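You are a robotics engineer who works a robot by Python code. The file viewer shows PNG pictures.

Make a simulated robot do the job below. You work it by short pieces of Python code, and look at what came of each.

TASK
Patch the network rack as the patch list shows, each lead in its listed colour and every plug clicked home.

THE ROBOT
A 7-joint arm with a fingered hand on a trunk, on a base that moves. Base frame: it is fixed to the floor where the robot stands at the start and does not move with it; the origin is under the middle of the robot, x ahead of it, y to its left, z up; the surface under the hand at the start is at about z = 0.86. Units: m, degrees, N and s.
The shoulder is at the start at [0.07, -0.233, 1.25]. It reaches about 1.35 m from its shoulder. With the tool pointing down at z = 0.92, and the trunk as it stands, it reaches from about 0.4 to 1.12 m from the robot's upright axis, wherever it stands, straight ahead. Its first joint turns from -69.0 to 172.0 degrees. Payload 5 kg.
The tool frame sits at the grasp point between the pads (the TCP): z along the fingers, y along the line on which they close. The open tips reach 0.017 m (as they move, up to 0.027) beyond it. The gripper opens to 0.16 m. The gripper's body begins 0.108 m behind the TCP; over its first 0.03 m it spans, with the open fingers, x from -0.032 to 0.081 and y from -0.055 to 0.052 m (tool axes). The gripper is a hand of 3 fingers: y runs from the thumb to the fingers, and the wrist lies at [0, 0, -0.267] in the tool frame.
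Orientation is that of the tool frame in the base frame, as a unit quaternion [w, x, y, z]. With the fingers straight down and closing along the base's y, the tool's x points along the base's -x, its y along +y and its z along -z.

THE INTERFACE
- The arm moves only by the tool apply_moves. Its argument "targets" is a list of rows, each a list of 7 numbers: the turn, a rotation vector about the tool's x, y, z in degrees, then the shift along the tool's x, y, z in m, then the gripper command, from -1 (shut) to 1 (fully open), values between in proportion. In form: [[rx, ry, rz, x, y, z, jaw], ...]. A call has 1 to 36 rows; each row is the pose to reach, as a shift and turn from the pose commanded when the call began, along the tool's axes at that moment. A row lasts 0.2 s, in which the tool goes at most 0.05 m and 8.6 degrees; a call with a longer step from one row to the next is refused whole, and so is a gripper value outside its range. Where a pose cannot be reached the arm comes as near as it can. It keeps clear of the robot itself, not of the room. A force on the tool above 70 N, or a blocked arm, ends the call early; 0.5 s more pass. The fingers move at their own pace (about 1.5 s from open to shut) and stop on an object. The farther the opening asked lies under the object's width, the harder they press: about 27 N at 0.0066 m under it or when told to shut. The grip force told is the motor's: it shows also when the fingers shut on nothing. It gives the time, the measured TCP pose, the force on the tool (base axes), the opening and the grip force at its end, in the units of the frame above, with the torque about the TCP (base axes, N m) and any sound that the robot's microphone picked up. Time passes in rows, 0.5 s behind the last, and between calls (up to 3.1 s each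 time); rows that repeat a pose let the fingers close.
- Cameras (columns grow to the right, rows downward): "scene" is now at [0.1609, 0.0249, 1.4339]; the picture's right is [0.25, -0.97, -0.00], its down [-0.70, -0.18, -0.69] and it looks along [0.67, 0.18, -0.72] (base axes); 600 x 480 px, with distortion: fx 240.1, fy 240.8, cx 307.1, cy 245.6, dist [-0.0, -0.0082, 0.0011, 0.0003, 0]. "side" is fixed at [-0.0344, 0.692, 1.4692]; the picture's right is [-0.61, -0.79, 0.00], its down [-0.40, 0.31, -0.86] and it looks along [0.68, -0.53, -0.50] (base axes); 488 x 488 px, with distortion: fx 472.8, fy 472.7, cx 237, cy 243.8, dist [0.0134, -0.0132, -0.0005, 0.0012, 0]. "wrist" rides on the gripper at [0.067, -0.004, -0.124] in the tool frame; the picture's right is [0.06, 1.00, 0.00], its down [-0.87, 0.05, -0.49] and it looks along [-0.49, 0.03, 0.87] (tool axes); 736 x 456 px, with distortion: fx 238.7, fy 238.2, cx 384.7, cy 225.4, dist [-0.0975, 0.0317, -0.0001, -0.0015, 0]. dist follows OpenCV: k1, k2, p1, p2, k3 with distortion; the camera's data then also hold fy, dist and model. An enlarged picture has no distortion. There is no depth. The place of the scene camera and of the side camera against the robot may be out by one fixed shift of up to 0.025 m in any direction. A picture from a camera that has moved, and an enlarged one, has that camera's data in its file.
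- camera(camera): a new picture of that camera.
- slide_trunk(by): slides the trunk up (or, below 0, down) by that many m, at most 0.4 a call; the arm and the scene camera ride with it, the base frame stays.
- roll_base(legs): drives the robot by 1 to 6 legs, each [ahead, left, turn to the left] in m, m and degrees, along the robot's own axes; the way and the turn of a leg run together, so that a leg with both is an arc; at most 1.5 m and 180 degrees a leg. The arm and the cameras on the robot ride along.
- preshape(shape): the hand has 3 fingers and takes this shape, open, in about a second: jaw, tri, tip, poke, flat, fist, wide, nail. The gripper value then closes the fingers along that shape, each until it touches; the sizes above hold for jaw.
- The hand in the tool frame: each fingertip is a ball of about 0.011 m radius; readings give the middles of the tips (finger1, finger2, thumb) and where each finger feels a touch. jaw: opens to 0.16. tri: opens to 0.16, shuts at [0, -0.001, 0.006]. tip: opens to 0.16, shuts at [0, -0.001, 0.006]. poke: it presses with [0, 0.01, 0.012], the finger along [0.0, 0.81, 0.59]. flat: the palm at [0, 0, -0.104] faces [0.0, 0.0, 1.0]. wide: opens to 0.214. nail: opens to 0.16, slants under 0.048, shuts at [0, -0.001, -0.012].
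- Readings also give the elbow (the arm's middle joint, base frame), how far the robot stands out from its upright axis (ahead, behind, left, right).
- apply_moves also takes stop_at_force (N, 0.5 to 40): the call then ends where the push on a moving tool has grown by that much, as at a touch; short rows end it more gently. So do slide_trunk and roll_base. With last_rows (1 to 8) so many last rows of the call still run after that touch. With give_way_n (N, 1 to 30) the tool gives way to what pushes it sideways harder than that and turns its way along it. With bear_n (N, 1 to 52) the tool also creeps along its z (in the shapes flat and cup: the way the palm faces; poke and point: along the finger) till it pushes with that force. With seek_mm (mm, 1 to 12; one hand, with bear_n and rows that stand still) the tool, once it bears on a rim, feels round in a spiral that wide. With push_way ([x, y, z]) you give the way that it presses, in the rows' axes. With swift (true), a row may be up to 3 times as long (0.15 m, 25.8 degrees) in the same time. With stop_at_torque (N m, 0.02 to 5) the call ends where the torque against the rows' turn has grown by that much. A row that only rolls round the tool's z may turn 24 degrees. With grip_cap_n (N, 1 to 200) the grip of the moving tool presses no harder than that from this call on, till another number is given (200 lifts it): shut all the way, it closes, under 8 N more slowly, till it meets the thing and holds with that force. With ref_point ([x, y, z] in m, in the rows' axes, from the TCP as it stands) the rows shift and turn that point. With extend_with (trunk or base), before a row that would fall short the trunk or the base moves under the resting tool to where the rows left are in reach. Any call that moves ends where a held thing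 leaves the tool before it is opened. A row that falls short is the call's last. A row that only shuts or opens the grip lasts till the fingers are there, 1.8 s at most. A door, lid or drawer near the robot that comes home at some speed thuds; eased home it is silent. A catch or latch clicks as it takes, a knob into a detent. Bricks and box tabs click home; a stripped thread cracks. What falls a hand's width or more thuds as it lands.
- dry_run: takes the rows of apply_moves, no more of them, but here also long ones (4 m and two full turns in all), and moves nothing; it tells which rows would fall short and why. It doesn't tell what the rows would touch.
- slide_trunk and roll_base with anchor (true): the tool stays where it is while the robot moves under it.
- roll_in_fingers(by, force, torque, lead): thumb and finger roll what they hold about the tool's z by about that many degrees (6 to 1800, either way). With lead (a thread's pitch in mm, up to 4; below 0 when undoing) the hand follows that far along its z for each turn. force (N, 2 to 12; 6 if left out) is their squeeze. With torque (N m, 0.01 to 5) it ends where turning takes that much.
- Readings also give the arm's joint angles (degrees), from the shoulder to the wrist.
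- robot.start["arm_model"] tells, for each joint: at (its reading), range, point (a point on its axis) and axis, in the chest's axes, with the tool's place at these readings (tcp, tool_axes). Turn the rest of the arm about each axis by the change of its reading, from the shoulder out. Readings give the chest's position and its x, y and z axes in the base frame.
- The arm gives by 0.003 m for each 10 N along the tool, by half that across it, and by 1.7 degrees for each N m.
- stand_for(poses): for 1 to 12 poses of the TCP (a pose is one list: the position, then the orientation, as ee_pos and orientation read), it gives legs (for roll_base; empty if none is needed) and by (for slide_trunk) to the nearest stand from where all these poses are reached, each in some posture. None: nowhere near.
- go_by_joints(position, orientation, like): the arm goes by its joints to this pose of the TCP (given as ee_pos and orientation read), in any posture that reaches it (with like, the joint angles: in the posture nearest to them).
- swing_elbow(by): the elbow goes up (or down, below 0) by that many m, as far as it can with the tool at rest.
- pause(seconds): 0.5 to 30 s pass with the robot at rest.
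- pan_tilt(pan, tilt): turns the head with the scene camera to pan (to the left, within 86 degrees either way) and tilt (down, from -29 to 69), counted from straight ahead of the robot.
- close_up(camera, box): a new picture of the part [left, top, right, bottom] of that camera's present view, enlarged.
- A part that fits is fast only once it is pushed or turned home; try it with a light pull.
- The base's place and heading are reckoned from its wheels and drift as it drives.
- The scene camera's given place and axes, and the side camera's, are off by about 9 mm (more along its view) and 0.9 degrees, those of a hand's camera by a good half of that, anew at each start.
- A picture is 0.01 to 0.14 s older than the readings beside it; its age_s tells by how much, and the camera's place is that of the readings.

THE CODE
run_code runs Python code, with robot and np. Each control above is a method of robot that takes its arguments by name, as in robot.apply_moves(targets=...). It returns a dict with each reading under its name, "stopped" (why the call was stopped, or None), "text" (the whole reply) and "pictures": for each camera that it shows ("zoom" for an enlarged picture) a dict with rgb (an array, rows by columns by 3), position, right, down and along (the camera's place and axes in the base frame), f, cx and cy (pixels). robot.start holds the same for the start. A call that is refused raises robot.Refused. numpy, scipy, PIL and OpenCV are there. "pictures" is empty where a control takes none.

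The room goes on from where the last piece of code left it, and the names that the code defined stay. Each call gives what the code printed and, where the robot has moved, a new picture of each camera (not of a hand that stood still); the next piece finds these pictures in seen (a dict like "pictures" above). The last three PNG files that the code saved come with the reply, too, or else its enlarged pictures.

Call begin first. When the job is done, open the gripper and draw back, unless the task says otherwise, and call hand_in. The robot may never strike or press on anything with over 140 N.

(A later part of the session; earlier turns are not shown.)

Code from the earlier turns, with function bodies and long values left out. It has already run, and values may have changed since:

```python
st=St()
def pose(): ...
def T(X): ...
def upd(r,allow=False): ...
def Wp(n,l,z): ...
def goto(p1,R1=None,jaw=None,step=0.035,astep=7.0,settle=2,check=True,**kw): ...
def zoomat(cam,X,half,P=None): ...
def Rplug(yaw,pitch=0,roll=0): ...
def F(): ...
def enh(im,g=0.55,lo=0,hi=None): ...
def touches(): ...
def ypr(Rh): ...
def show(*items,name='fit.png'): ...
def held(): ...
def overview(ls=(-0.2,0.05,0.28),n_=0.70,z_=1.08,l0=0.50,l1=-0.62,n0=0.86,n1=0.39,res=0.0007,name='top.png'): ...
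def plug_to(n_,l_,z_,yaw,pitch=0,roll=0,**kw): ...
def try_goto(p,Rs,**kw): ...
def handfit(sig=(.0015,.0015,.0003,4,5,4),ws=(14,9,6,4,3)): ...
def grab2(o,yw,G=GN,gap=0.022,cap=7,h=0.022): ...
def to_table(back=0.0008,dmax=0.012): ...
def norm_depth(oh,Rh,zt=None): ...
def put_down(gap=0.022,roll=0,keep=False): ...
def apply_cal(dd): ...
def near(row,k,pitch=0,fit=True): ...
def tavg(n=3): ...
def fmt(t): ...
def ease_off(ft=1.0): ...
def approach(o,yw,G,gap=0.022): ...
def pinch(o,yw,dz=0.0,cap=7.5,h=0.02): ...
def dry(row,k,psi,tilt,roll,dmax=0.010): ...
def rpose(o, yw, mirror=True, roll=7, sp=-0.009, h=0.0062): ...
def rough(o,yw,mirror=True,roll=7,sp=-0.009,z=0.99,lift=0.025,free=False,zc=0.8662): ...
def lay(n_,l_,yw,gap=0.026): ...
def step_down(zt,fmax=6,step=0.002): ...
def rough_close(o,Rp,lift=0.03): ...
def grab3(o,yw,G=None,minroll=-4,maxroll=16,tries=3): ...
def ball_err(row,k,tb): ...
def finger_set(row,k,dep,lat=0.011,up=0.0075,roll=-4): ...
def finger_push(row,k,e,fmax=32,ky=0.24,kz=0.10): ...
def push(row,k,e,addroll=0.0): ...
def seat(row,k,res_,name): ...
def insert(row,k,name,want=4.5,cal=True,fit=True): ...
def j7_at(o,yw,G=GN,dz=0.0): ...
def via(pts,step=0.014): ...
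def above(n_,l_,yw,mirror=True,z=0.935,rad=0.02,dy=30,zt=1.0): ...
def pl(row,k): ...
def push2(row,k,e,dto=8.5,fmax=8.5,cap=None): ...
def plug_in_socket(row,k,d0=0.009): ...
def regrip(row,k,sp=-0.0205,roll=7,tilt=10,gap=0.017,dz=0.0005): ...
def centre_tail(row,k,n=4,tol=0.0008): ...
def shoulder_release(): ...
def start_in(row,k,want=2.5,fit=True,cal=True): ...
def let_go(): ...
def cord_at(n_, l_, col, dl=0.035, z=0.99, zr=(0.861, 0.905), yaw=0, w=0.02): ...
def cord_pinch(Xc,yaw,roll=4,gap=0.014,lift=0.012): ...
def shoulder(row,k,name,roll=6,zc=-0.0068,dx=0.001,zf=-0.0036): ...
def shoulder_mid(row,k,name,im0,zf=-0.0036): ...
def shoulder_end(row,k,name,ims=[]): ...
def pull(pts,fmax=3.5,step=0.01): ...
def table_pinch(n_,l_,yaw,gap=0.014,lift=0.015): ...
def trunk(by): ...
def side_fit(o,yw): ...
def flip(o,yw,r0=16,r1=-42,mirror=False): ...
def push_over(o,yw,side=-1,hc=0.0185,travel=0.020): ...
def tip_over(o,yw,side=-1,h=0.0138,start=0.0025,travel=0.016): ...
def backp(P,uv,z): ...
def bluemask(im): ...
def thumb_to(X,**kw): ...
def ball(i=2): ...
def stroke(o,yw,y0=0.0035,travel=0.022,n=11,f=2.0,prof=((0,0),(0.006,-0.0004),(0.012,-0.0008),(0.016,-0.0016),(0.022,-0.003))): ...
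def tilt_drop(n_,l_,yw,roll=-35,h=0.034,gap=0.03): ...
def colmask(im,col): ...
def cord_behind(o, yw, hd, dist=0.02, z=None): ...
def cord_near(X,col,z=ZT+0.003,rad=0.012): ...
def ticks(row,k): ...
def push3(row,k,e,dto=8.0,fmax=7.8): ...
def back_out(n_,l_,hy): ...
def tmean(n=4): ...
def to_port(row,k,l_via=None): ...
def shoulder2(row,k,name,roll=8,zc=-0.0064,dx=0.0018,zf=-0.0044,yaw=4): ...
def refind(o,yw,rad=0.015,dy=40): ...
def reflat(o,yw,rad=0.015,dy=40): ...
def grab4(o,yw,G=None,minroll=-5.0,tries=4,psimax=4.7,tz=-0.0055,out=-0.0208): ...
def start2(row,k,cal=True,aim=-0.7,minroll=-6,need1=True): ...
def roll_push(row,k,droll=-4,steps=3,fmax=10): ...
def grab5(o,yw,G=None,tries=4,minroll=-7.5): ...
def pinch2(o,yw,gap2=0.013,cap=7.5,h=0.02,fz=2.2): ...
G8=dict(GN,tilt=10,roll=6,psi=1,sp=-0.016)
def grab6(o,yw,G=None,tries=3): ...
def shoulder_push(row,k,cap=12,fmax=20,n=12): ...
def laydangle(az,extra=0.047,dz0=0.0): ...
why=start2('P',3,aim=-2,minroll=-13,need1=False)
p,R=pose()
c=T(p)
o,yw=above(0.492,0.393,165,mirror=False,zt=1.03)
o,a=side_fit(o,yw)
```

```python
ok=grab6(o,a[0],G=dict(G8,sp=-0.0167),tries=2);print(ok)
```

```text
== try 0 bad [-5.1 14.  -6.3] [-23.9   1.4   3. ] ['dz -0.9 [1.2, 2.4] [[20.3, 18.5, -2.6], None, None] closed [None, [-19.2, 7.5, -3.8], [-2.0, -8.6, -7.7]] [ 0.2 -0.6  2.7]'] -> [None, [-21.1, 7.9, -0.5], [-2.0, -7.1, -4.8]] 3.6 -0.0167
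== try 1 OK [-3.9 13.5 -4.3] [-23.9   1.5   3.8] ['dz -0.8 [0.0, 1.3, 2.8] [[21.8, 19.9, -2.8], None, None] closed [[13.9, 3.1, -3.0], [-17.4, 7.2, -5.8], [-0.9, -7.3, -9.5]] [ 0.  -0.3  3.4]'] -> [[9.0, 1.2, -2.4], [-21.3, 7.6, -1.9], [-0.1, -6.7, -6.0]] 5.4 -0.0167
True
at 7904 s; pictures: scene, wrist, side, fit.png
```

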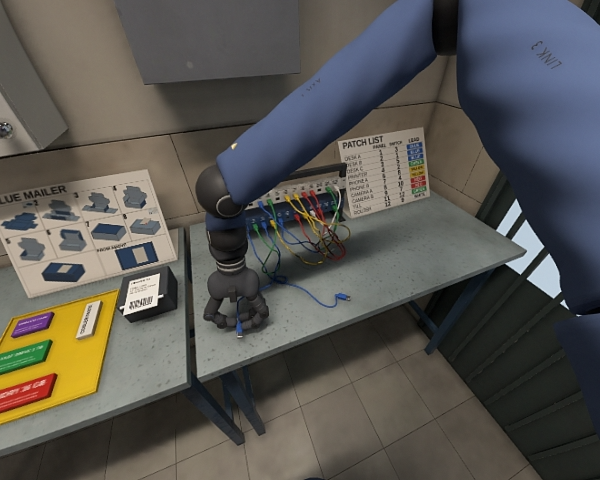

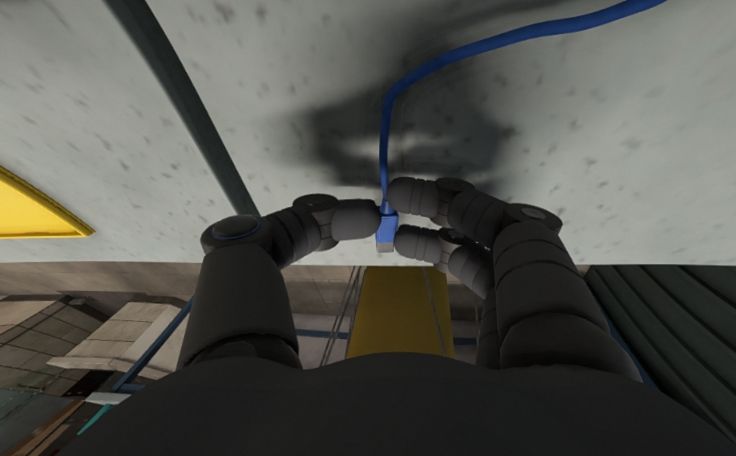

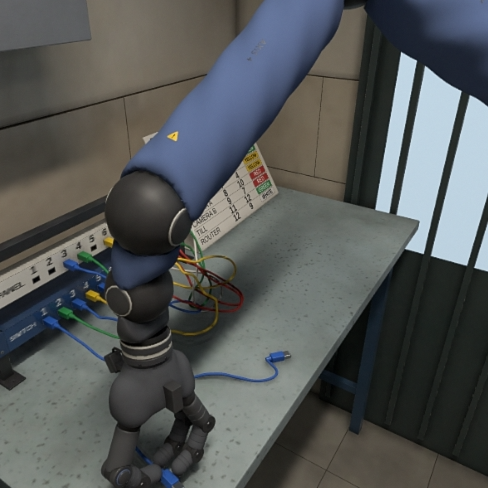

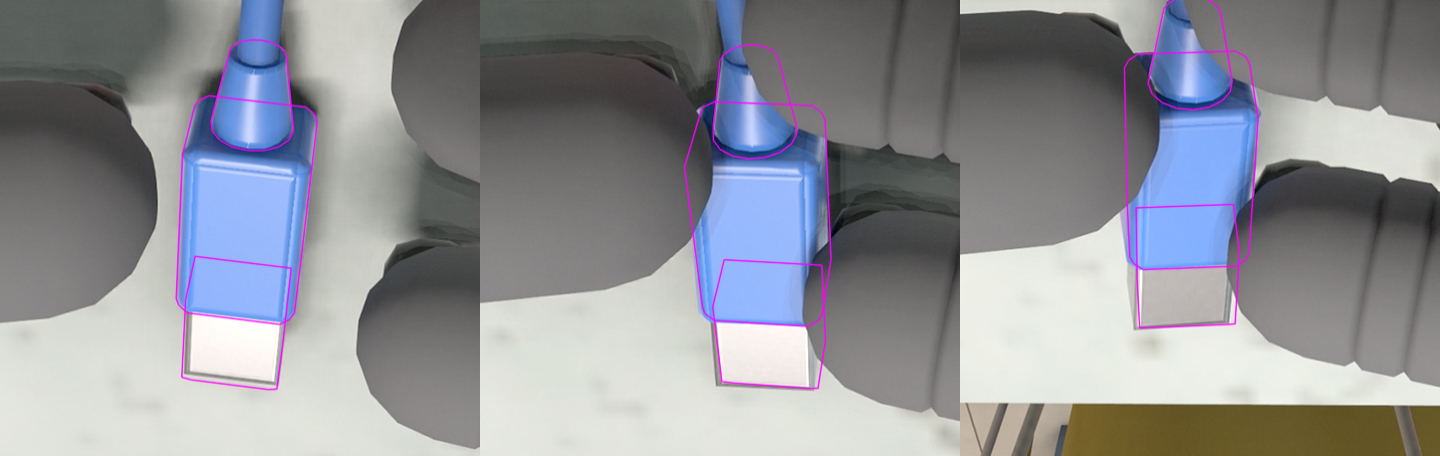

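```python
plug_to(0.505,0.39,0.91,130,step=0.012,settle=1,stop_at_force=4);print(fmt(touches()));a=handfit()
assert sum(t is not None for t in touches())>=2 and ypr(st.Rh)[1]<20
plug_to(0.57,0.39,0.95,75,step=0.012,settle=1,stop_at_force=4);print(fmt(touches()));b=handfit()
show(a,b)
```

```text
[[9.2, 1.0, -1.7], [-20.9, 6.8, -1.9], [-0.5, -7.2, -5.8]]
in hand d mm [ 0.1 -0.   0.2] ypr [-2.7  0.8 -3.4] rms 0.54 score 106 sd [0.2 0.  0.3 0.1 0.3 0.6]
oh [-23.8   0.6   3.5] psi,tilt,roll [-1.9 12.6 -7.8] 5.3 [[-33.4, 0.8, -2.1], [-4.0, 5.6, 5.4], [-24.8, -8.1, 2.9]]
[[9.5, 0.5, -2.2], [-20.8, 6.9, -2.1], [-0.3, -6.9, -6.1]]
in hand d mm [-0.3 -0.1  0.3] ypr [-0.1 -0.1  0. ] rms 0.65 score 106 sd [0.2 0.  0.3 0.1 0.3 0.6]
oh [-24.    0.5   3.6] psi,tilt,roll [-1.9 12.8 -7.7] 4.8 [[-33.9, 0.3, -1.8], [-4.3, 5.7, 5.6], [-25.3, -7.8, 3.2]]
at 7910 s; pictures: scene, wrist, side, fit.png
```

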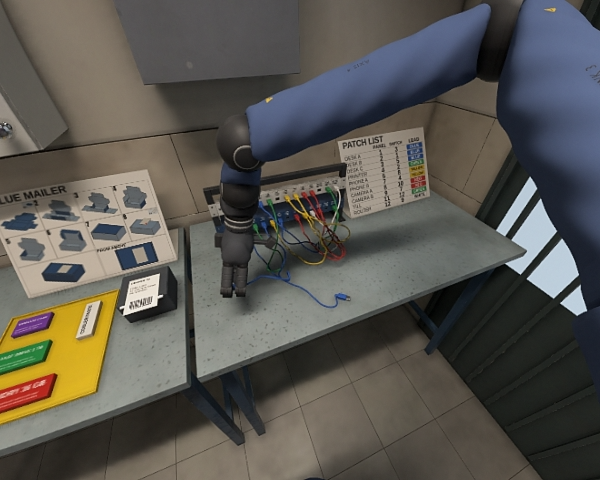

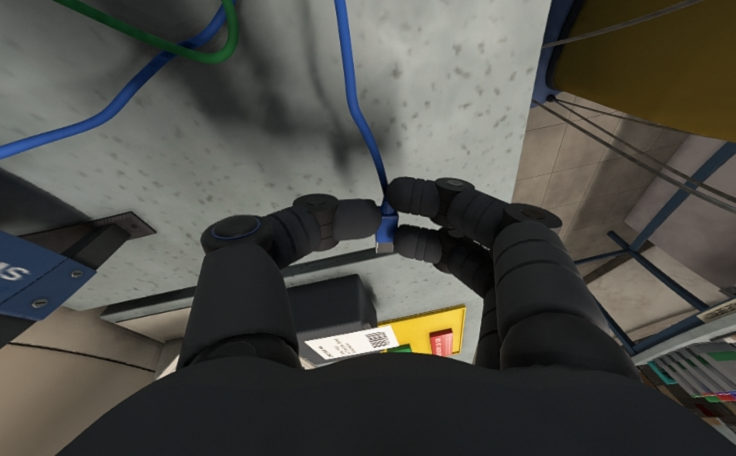

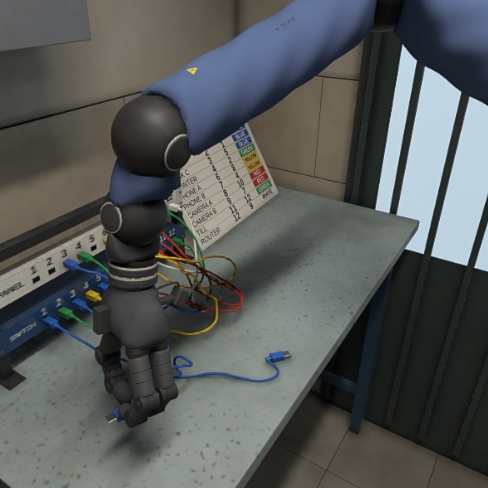

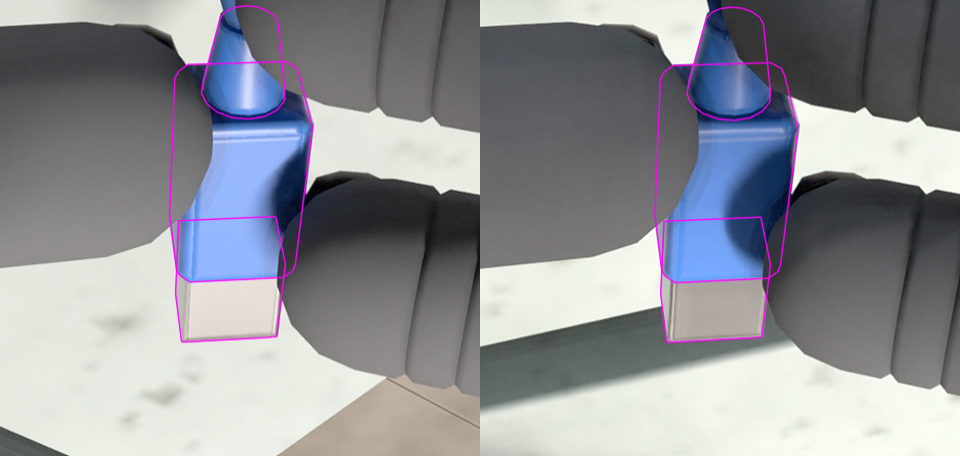

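```python
l2=pl('P',2)[1]
plug_to(0.66,0.35,1.005,35,step=0.012,settle=0,stop_at_force=4);held()
plug_to(0.74,l2+0.025,1.040,10,step=0.012,settle=0,stop_at_force=4);held()
plug_to(0.776,l2,1.034,0,step=0.008,settle=2,stop_at_force=4);upd(robot.pause(seconds=0.6))
print(F(),fmt(touches()));show(handfit())
```

```text
[-0.1  0.  -0.2] [[8.6, 1.2, -0.3], [-20.2, 7.0, -1.9], [0.8, -7.5, -5.0]]
in hand d mm [-0.2 -0.1  0.3] ypr [-0.3  0.1  1.2] rms 0.74 score 89 sd [0.2 0.1 0.3 0.2 0.3 0.8]
oh [-24.    0.3   3.6] psi,tilt,roll [-1.3 12.7 -6.5] 5.4 [[-32.7, 1.1, -3.3], [-5.0, 6.1, 5.2], [-26.1, -8.2, 2.0]]
at 7922 s; pictures: scene, wrist, side, fit.png
```

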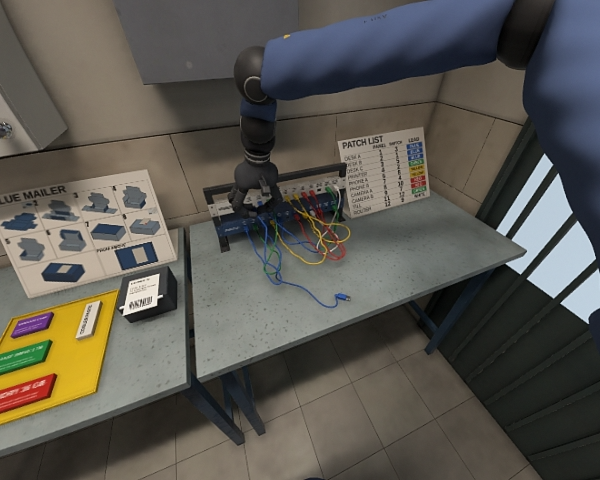

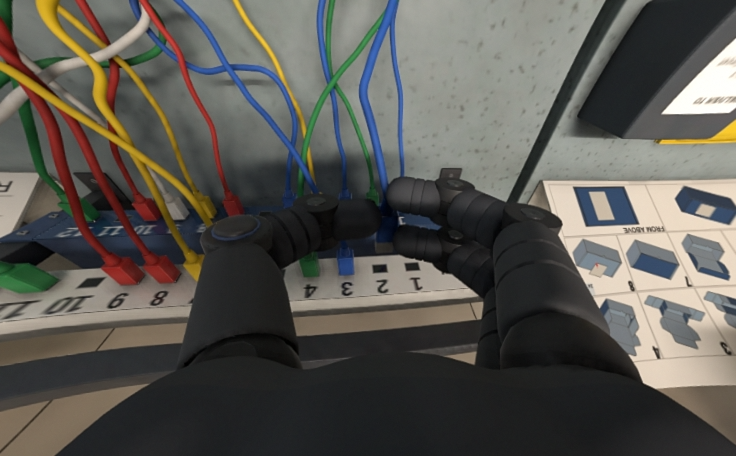

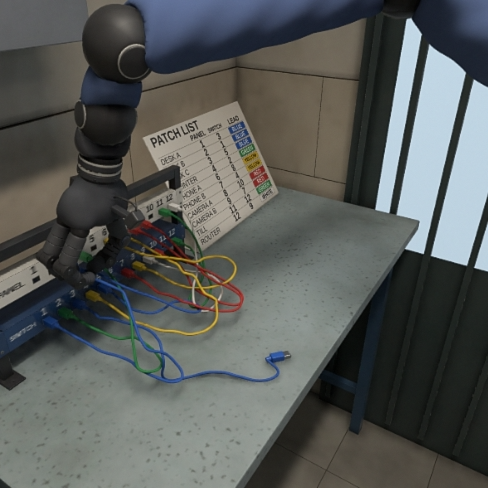

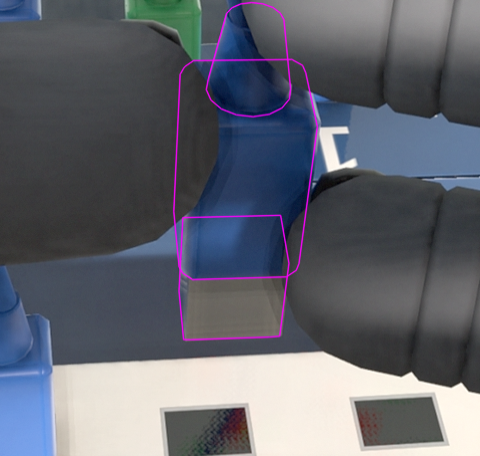

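```python
why=start2('P',2,aim=-2,minroll=-13,need1=False);print(why,F(),fmt(touches()))
```

```text
in hand d mm [-0.2 -0.   0.3] ypr [ 0.1 -0.1  0.4] rms 0.76 score 88 sd [0.2 0.1 0.3 0.2 0.4 0.8]
oh [-24.    0.4   3.6] psi,tilt,roll [-1.3 12.8 -6.2] 5.4 [[-32.7, 1.2, -3.4], [-5.0, 6.1, 5.2], [-26.1, -8.1, 2.0]]
e [-1.8  0.4 -0.2] [ 0.1  0.5 -0.9] [-2.  12.3 -7.3] [[9.7, 1.1, -1.0], [-21.6, 7.9, -2.0], [-1.0, -7.8, -5.8]]
e [-2.6 -0.3 -0.1] [ 0.1  0.2 -1.8]
-1.7:[-0.8, 0.3, -0.3] -0.5:[-0.1, 0.0, -0.5] 0.7:[0.0, 0.3, -0.3] 1.6:[-0.8, 0.1, 0.0] 2.5:[-1.6, 0.5, 1.0] 3.3:[-3.3, -0.5, 0.1] 4.1:[-4.6, -0.6, 0.8] 5.3:[-4.5, -1.2, 0.6] 6.4:[-4.3, 0.7, 1.7] 7.2:[-6.0, -0.2, -0.0] 7.8:[-8.2, -0.1, 0.8] [[8.6, 2.6, -2.4], [-20.3, 7.3, -1.8], [-2.1, -11.3, -5.6]] force
force [-8.2 -0.1  0.8] [[8.6, 2.6, -2.4], [-20.3, 7.3, -1.8], [-2.1, -11.3, -5.6]]
at 7960 s; pictures: scene, wrist, side, fit.png
```

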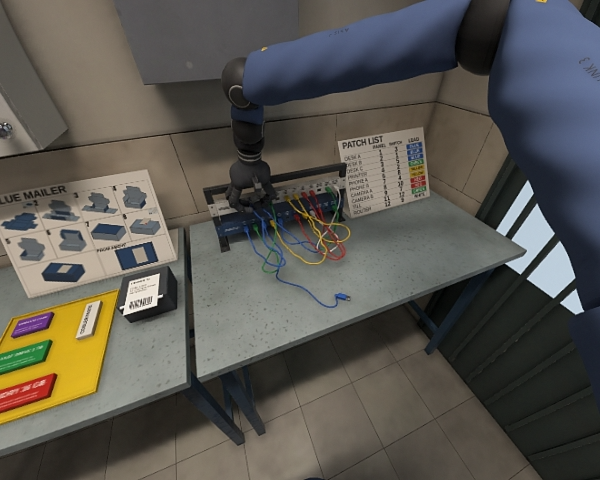

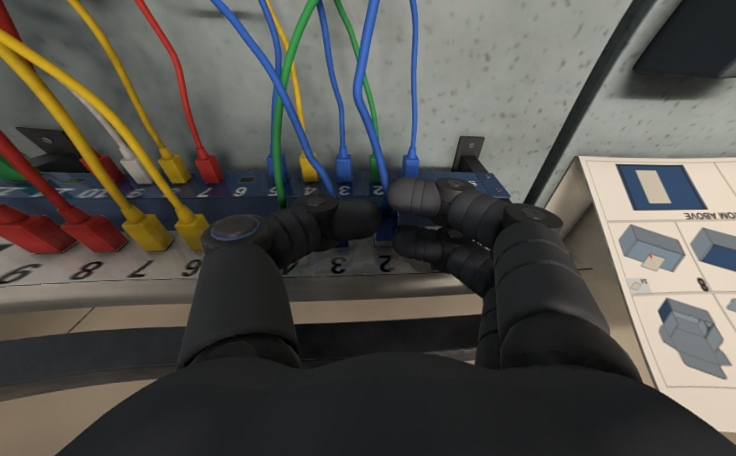

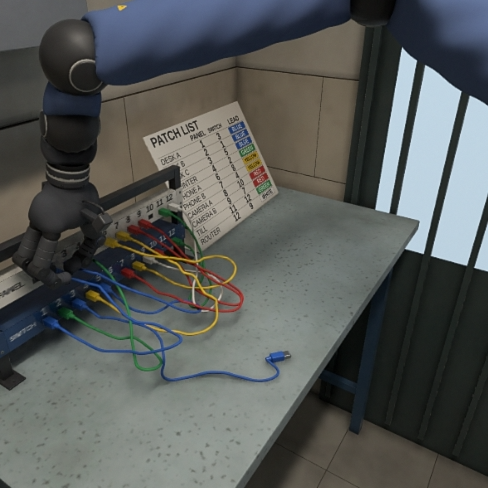

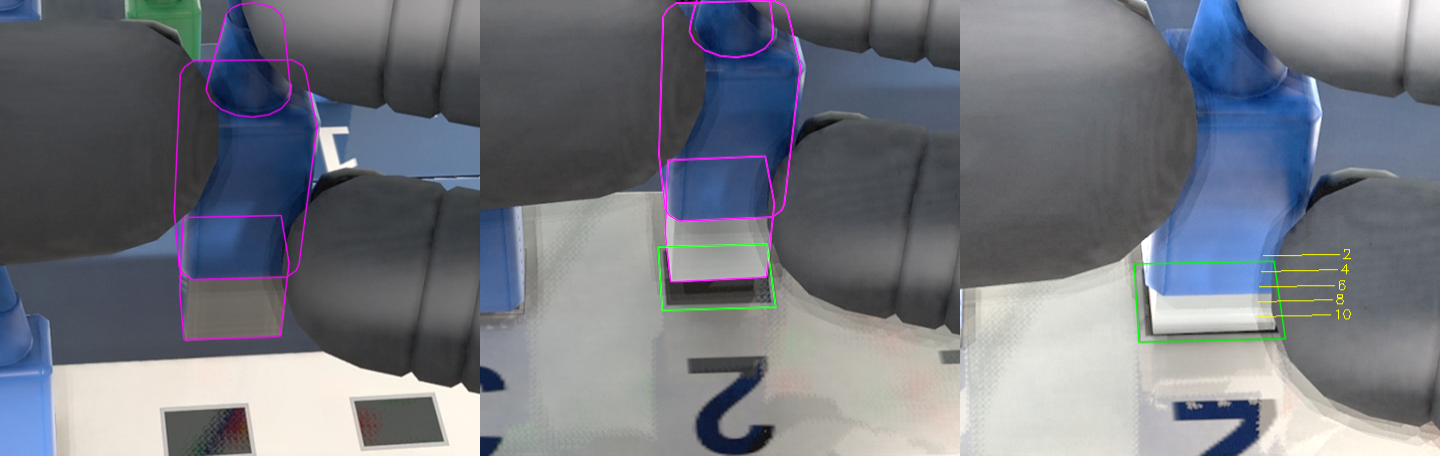

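```python
roll_push('P',2,droll=-3,steps=2)
```

```text
rolled [-5.7  0.8  0.2] [[8.9, 0.6, -2.0], [-20.2, 7.4, -2.0], [-1.1, -9.2, -7.2]]
[-9.9  2.   0.5] [[8.8, 1.2, -2.7], [-19.7, 6.6, -1.4], [-1.3, -10.7, -8.0]]
[-12.2   0.6   2. ] [[8.9, 1.9, -4.0], [-18.6, 7.2, -2.4], [-1.7, -11.9, -6.9]]
at 7964 s; pictures: scene, wrist, side, fit.png
```

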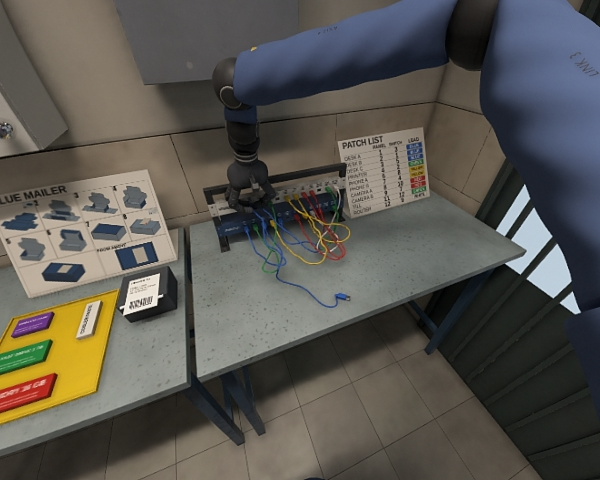

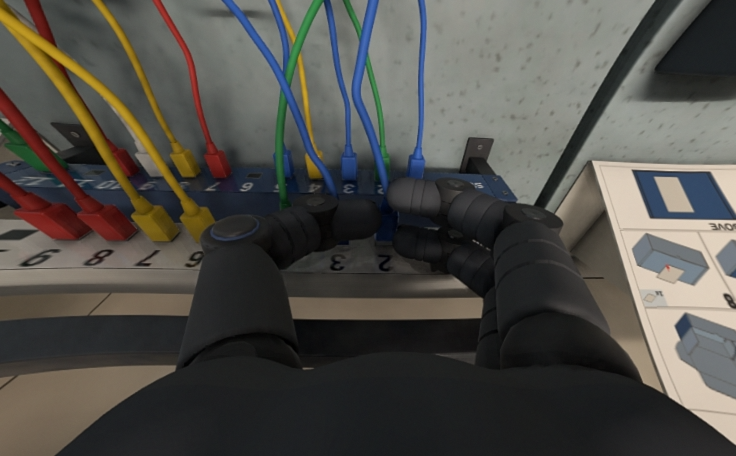

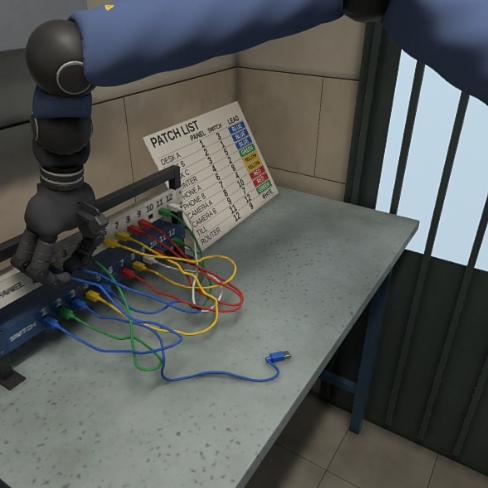

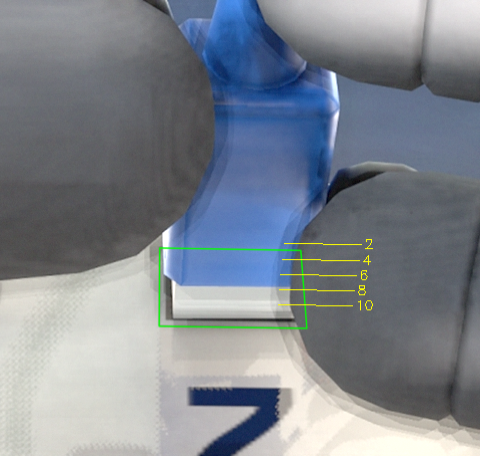

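```python
let_go(); print(shoulder2('P',2,'P2',roll=9,zc=-0.0062,zf=-0.0042))
```

```text
tail [-29.5   0.9   0.1] dep 7.5
want [-27.7   1.4  -6.2] at [-28.    1.2  -5.7] [-0.5 -0.5  0.1] [None, None, [-4.1, -15.8, -11.4]]
closed [-0.  -1.3  0.3] [None, [-11.7, 3.5, -6.7], [-5.6, -9.9, -12.3]]
  tail [-29.4   1.8  -2.6] c [-27.7   1.   -5.6] [-0.  -1.3  0.3] [None, [-11.7, 3.5, -6.7], [-5.6, -9.9, -12.3]]
  tail [-29.1   1.5  -2.6] c [-27.4   0.6  -5.1] [-3.6 -1.   1. ] [None, [-11.8, 4.5, -6.4], [-5.4, -8.7, -11.9]]
  tail [-29.9  -0.   -0.8] c [-27.8  -1.1  -4.6] [-0.9 -0.   0.1] [None, [-14.0, 3.8, -10.3], [-4.4, -9.5, -12.0]]
  >> heard: snap
[-4.9, -0.6, 0.5] [-7.6, -0.1, 0.8] [-10.6, -0.7, 2.1] [-13.0, -1.8, 2.1] [-15.5, -1.5, 0.7] [-17.0, -0.9, 1.2] [-17.5, -0.4, 1.8] [-19.2, 0.0, 1.8] [-18.6, -0.1, 1.2] [-18.4, -0.4, 1.8] [-16.2, -1.2, 1.8] SNAP [-15.5, -1.0, 1.8] [-21.6, -1.9, 1.9] [None, [-14.7, 4.6, -8.2], [-3.3, -12.7, -11.2]] True
rack n=9 dt [-0.9  0.3 -0.5] rms 0.12 | depth 13.0 [-0.1 -0.1] [ 0.1 -0.9  0.1] rms 0.72 sc 126
OK ['S12', 'S10', 'S5', 'S9', 'S8', 'P12', 'S7', 'P9', 'S4', 'P8', 'P7', 'S3', 'S2', 'P6', 'P11', 'P4', 'S1', 'P3', 'P2']
None
at 8009 s; pictures: scene, wrist, side, fit.png
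```

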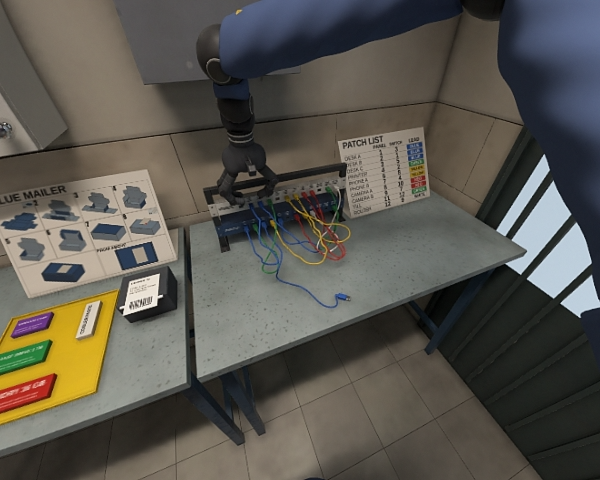

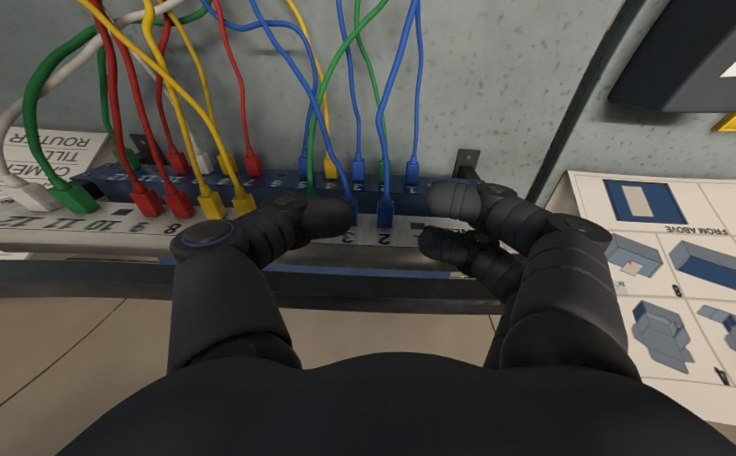

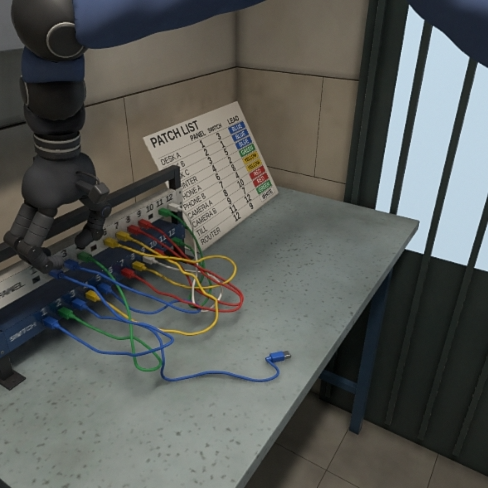

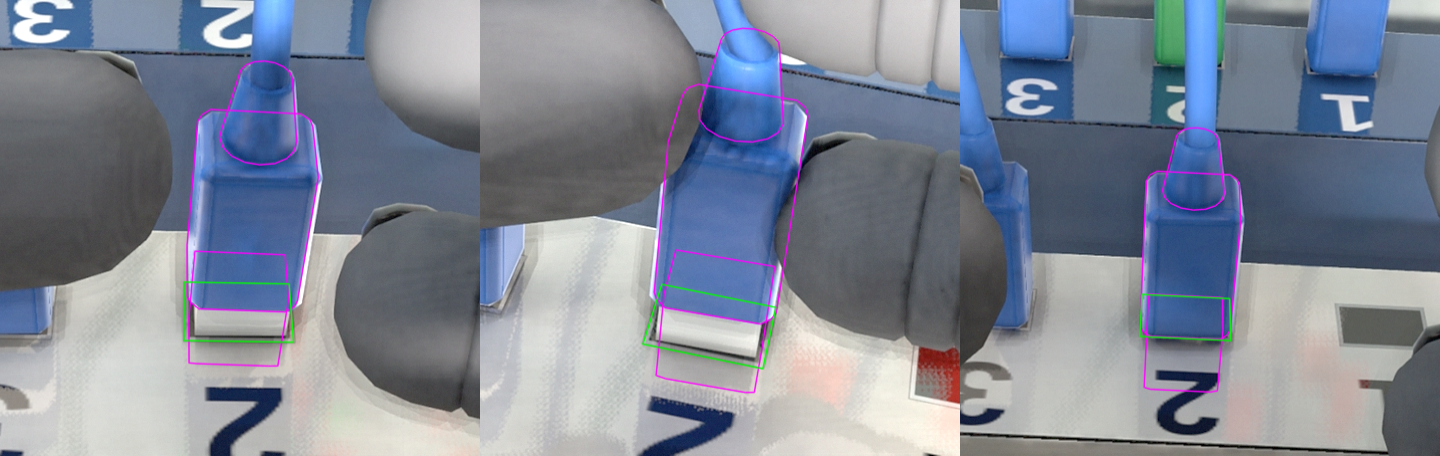

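```python
p,R=pose();c=T(p);goto(Wp(0.72,c[1]+0.02,1.08),R,step=0.02,settle=0,stop_at_force=5)
overview(ls=(0.20,),n_=0.62,z_=1.08,l0=0.42,l1=0.0,n0=0.84,n1=0.42,res=0.0005)
X=Wp(0.66,0.24,0.90)
show(enh(zoomat('wrist',X,160)['rgb'],0.7),enh(zoomat('side',X,120)['rgb'],0.7),enh(zoomat('scene',X,80)['rgb'],0.7))
```

```text
at 8015 s; pictures: scene, wrist, side, top.png, fit.png
```

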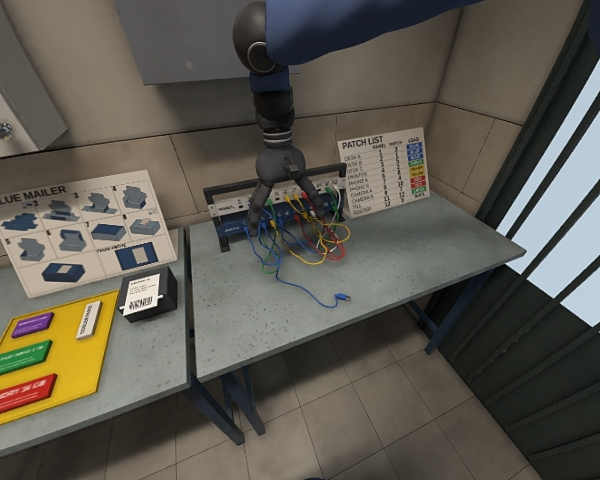

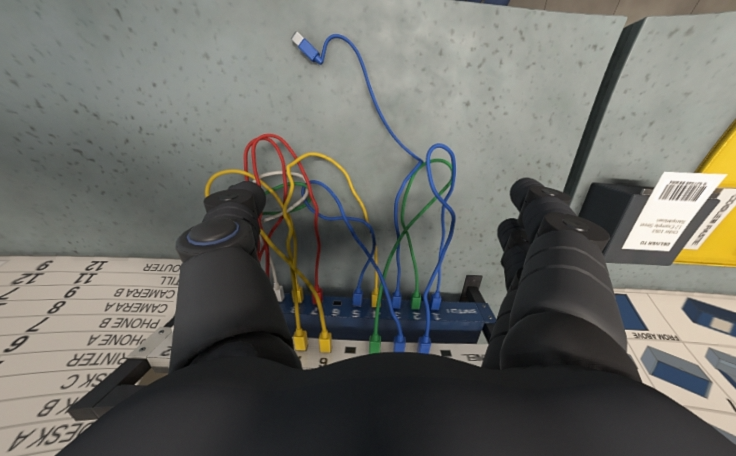

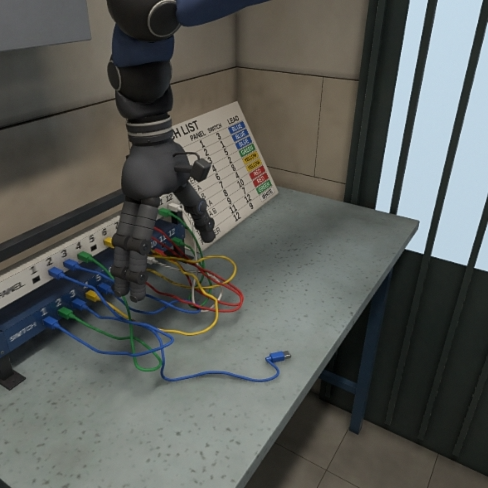

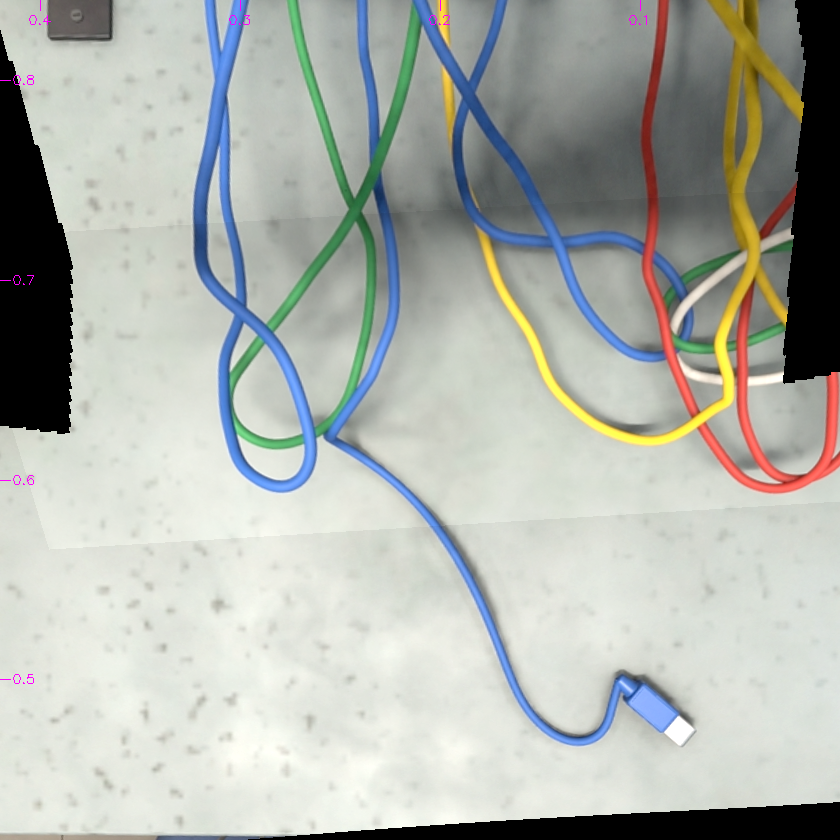

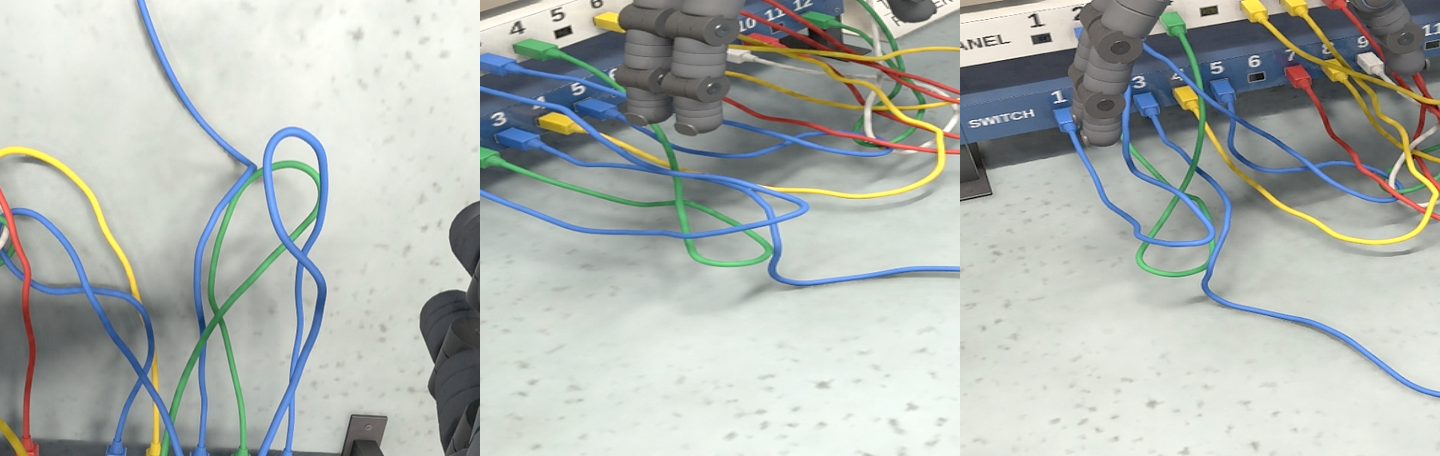

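```python
o,yw=above(0.486,0.094,229,mirror=True,zt=1.03)
o,a=side_fit(o,yw);print(T(o),a,st.r['joint angles'])
```

```text
found [0.4806 0.0873 0.866 ] 231 0.59
plug [0.4796 0.0869 0.8653] yaw 229.7 rms 0.96 sc 132 dz -2.0 | 138 [0.4796 0.0868 0.8659] [230.1  -0.6   3.5] 0.76
109 [0.4801 0.0869 0.8666] [229.6   5.8 -76.7] 0.67
105 [0.4797 0.0872 0.8666] [228.7   7.5  83.1] 0.73
[0.4795 0.0867 0.8662] [230.1187  -0.5847   3.5343] [123.0, 35.1, -126.6, 134.9, -63.9, 1.8, 30.0]
at 8022 s; pictures: scene, wrist, side, fit.png
```

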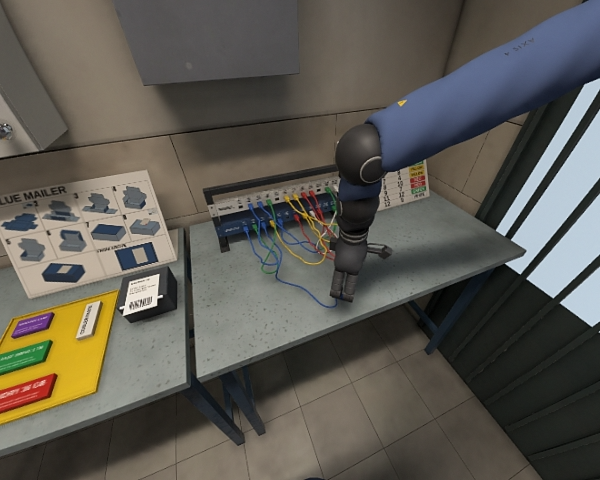

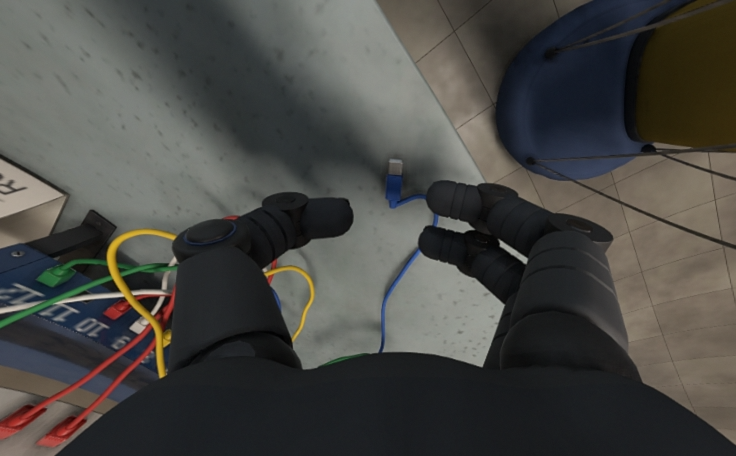

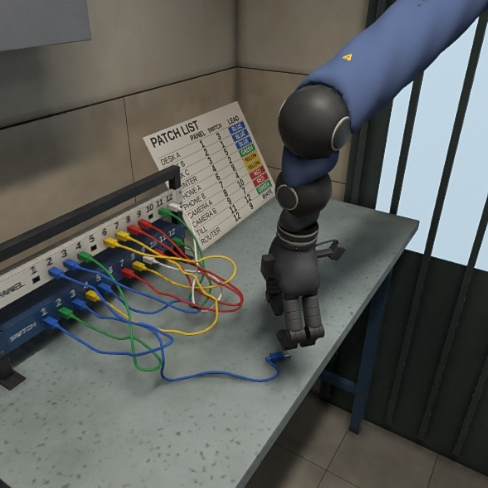

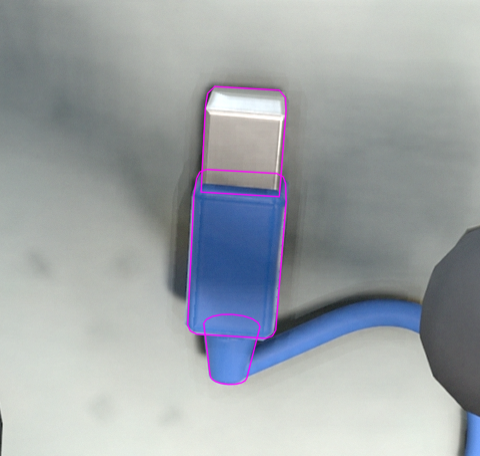

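```python
rough(o,a[0],mirror=True,roll=7,sp=-0.0085,lift=0.010)
def about_boot(bn,bl,hd,z=0.877,**kw):
    plug_to(bn+0.0326*np.cos(np.radians(hd)),bl+0.0326*np.sin(np.radians(hd)),z,hd,step=0.012,stop_at_force=4,**kw)
about_boot(0.503,0.107,285,settle=0);held()
about_boot(0.507,0.103,340,settle=1);print(fmt(touches()))
o,yw=lay(0.507+0.0306,0.103-0.0111,340)
p,R=pose();goto([p[0],p[1],0.99],R,settle=0)
c=T(o-Rplug(yw)[:,0]*0.012)
o,yw=above(c[0],c[1],-20,mirror=False)
```

```text
plug [0.4793 0.0867 0.8653] yaw 229.8 rms 0.97 sc 153 dz -1.9 | plug [0.4787 0.0867 0.8653] yaw 229.9 rms 0.73 sc 184 dz -2.6 | 0.8648:[0.1, 0.5, 0.5] [None, None, None]
closed z 0.8649 [[10.4, 5.7, -1.0], [-9.6, 3.2, -3.9], [-3.0, -9.9, -6.0]]
lifted 5.2 [[11.4, 4.6, -1.7], [-11.0, 3.5, -4.3], [-5.5, -10.0, -3.0]]
[[10.5, 5.5, -1.7], [-10.3, 4.4, -3.8], [-5.9, -9.5, -3.1]]
STOPPED: stopped in row 10: the force on the tool changed by as much as was asked; the commanded pose now lies on the row's line, as far along as the tool got
laid [0.5362 0.0934 0.8653]
found [0.5365 0.0964 0.866 ] -26 0.62
plug [0.5369 0.0959 0.8653] yaw -26.6 rms 0.51 sc 163 dz -3.5 |
at 8061 s; pictures: scene, wrist, side, fit.png
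```

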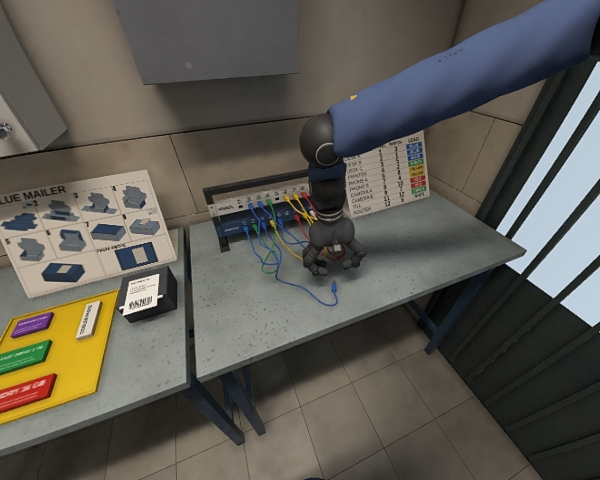

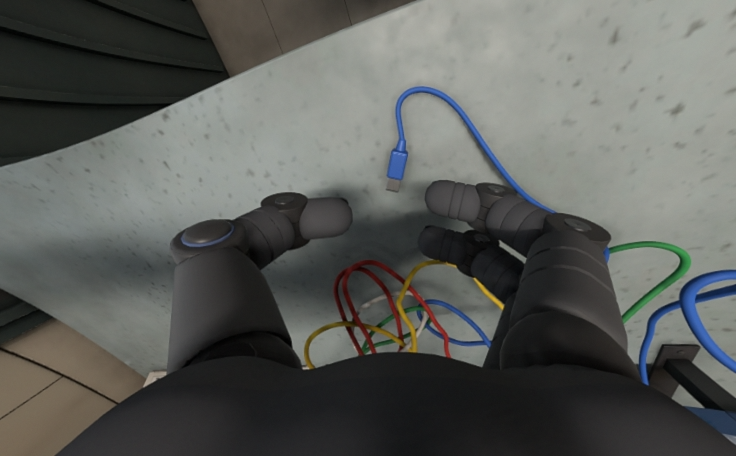

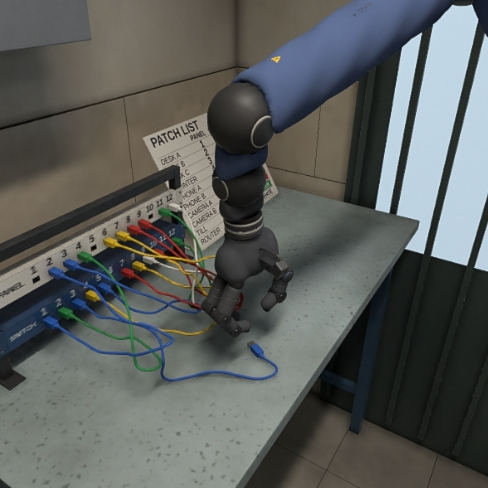

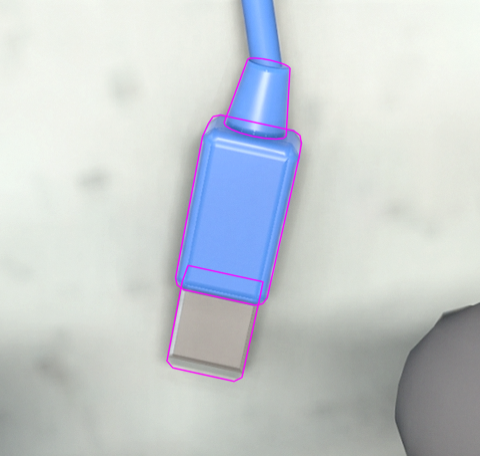

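```python
bt=T(o-Rplug(yw)[:,0]*0.0326)
rough(o,yw,mirror=False,roll=7,sp=-0.009,lift=0.008)
about_boot(bt[0]+0.002,bt[1]-0.002,-3,z=0.875,settle=1)
o,yw=lay(bt[0]+0.002+0.0326,bt[1]-0.002-0.0017,-3)
o,yw=reflat(o,yw)
```

```text
plug [0.5371 0.0947 0.8653] yaw -26.7 rms 0.85 sc 176 dz -2.0 | plug [0.5365 0.0943 0.8653] yaw -26.9 rms 0.95 sc 194 dz -1.7 | closed z 0.8645 [[14.5, 5.1, -9.1], [-11.2, 5.5, -2.7], [0.9, -8.4, -7.5]]
lifted 5.3 [[11.5, 6.8, -3.0], [-10.9, 4.7, -2.8], [2.3, -8.2, -3.9]]
STOPPED: stopped in row 10: the force on the tool changed by as much as was asked; the commanded pose now lies on the row's line, as far along as the tool got
laid [0.5429 0.1051 0.8678]
found [0.5458 0.106  0.866 ] 1 0.62
plug [0.5465 0.1058 0.8653] yaw -0.1 rms 0.66 sc 178 dz -2.6 |
at 8085 s; pictures: scene, wrist, side, fit.png
```

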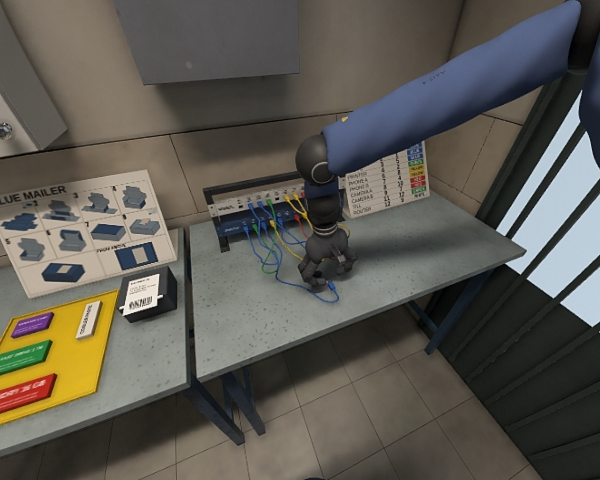

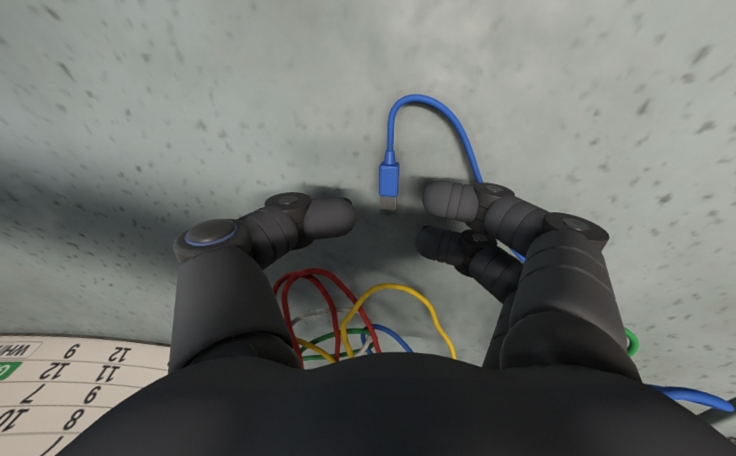

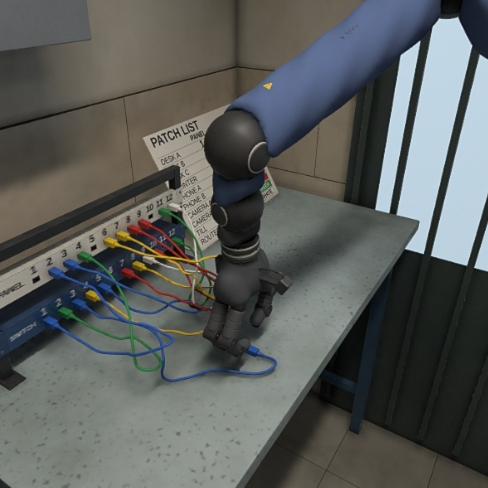

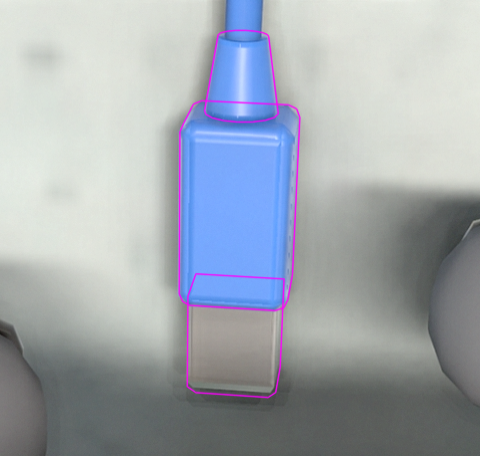

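```python
ok=grab6(o,yw,G=dict(G8,sp=-0.0166),tries=2);print(ok)
```

```text
== try 0 OK [-2.9 14.9 -3.5] [-23.2   0.8   2.8] ['dz -0.3 [0.7, 2.0, 3.7] [[21.0, 19.2, -1.6], None, None] closed [[15.0, 4.4, -3.4], [-18.2, 6.9, -4.5], [-0.5, -8.2, -8.9]] [-0.   0.5  3.1]'] -> [[8.8, 0.7, -3.1], [-19.5, 7.1, -3.0], [-0.9, -7.2, -7.8]] 4.5 -0.0166
True
at 8110 s; pictures: scene, wrist, side, fit.png
```

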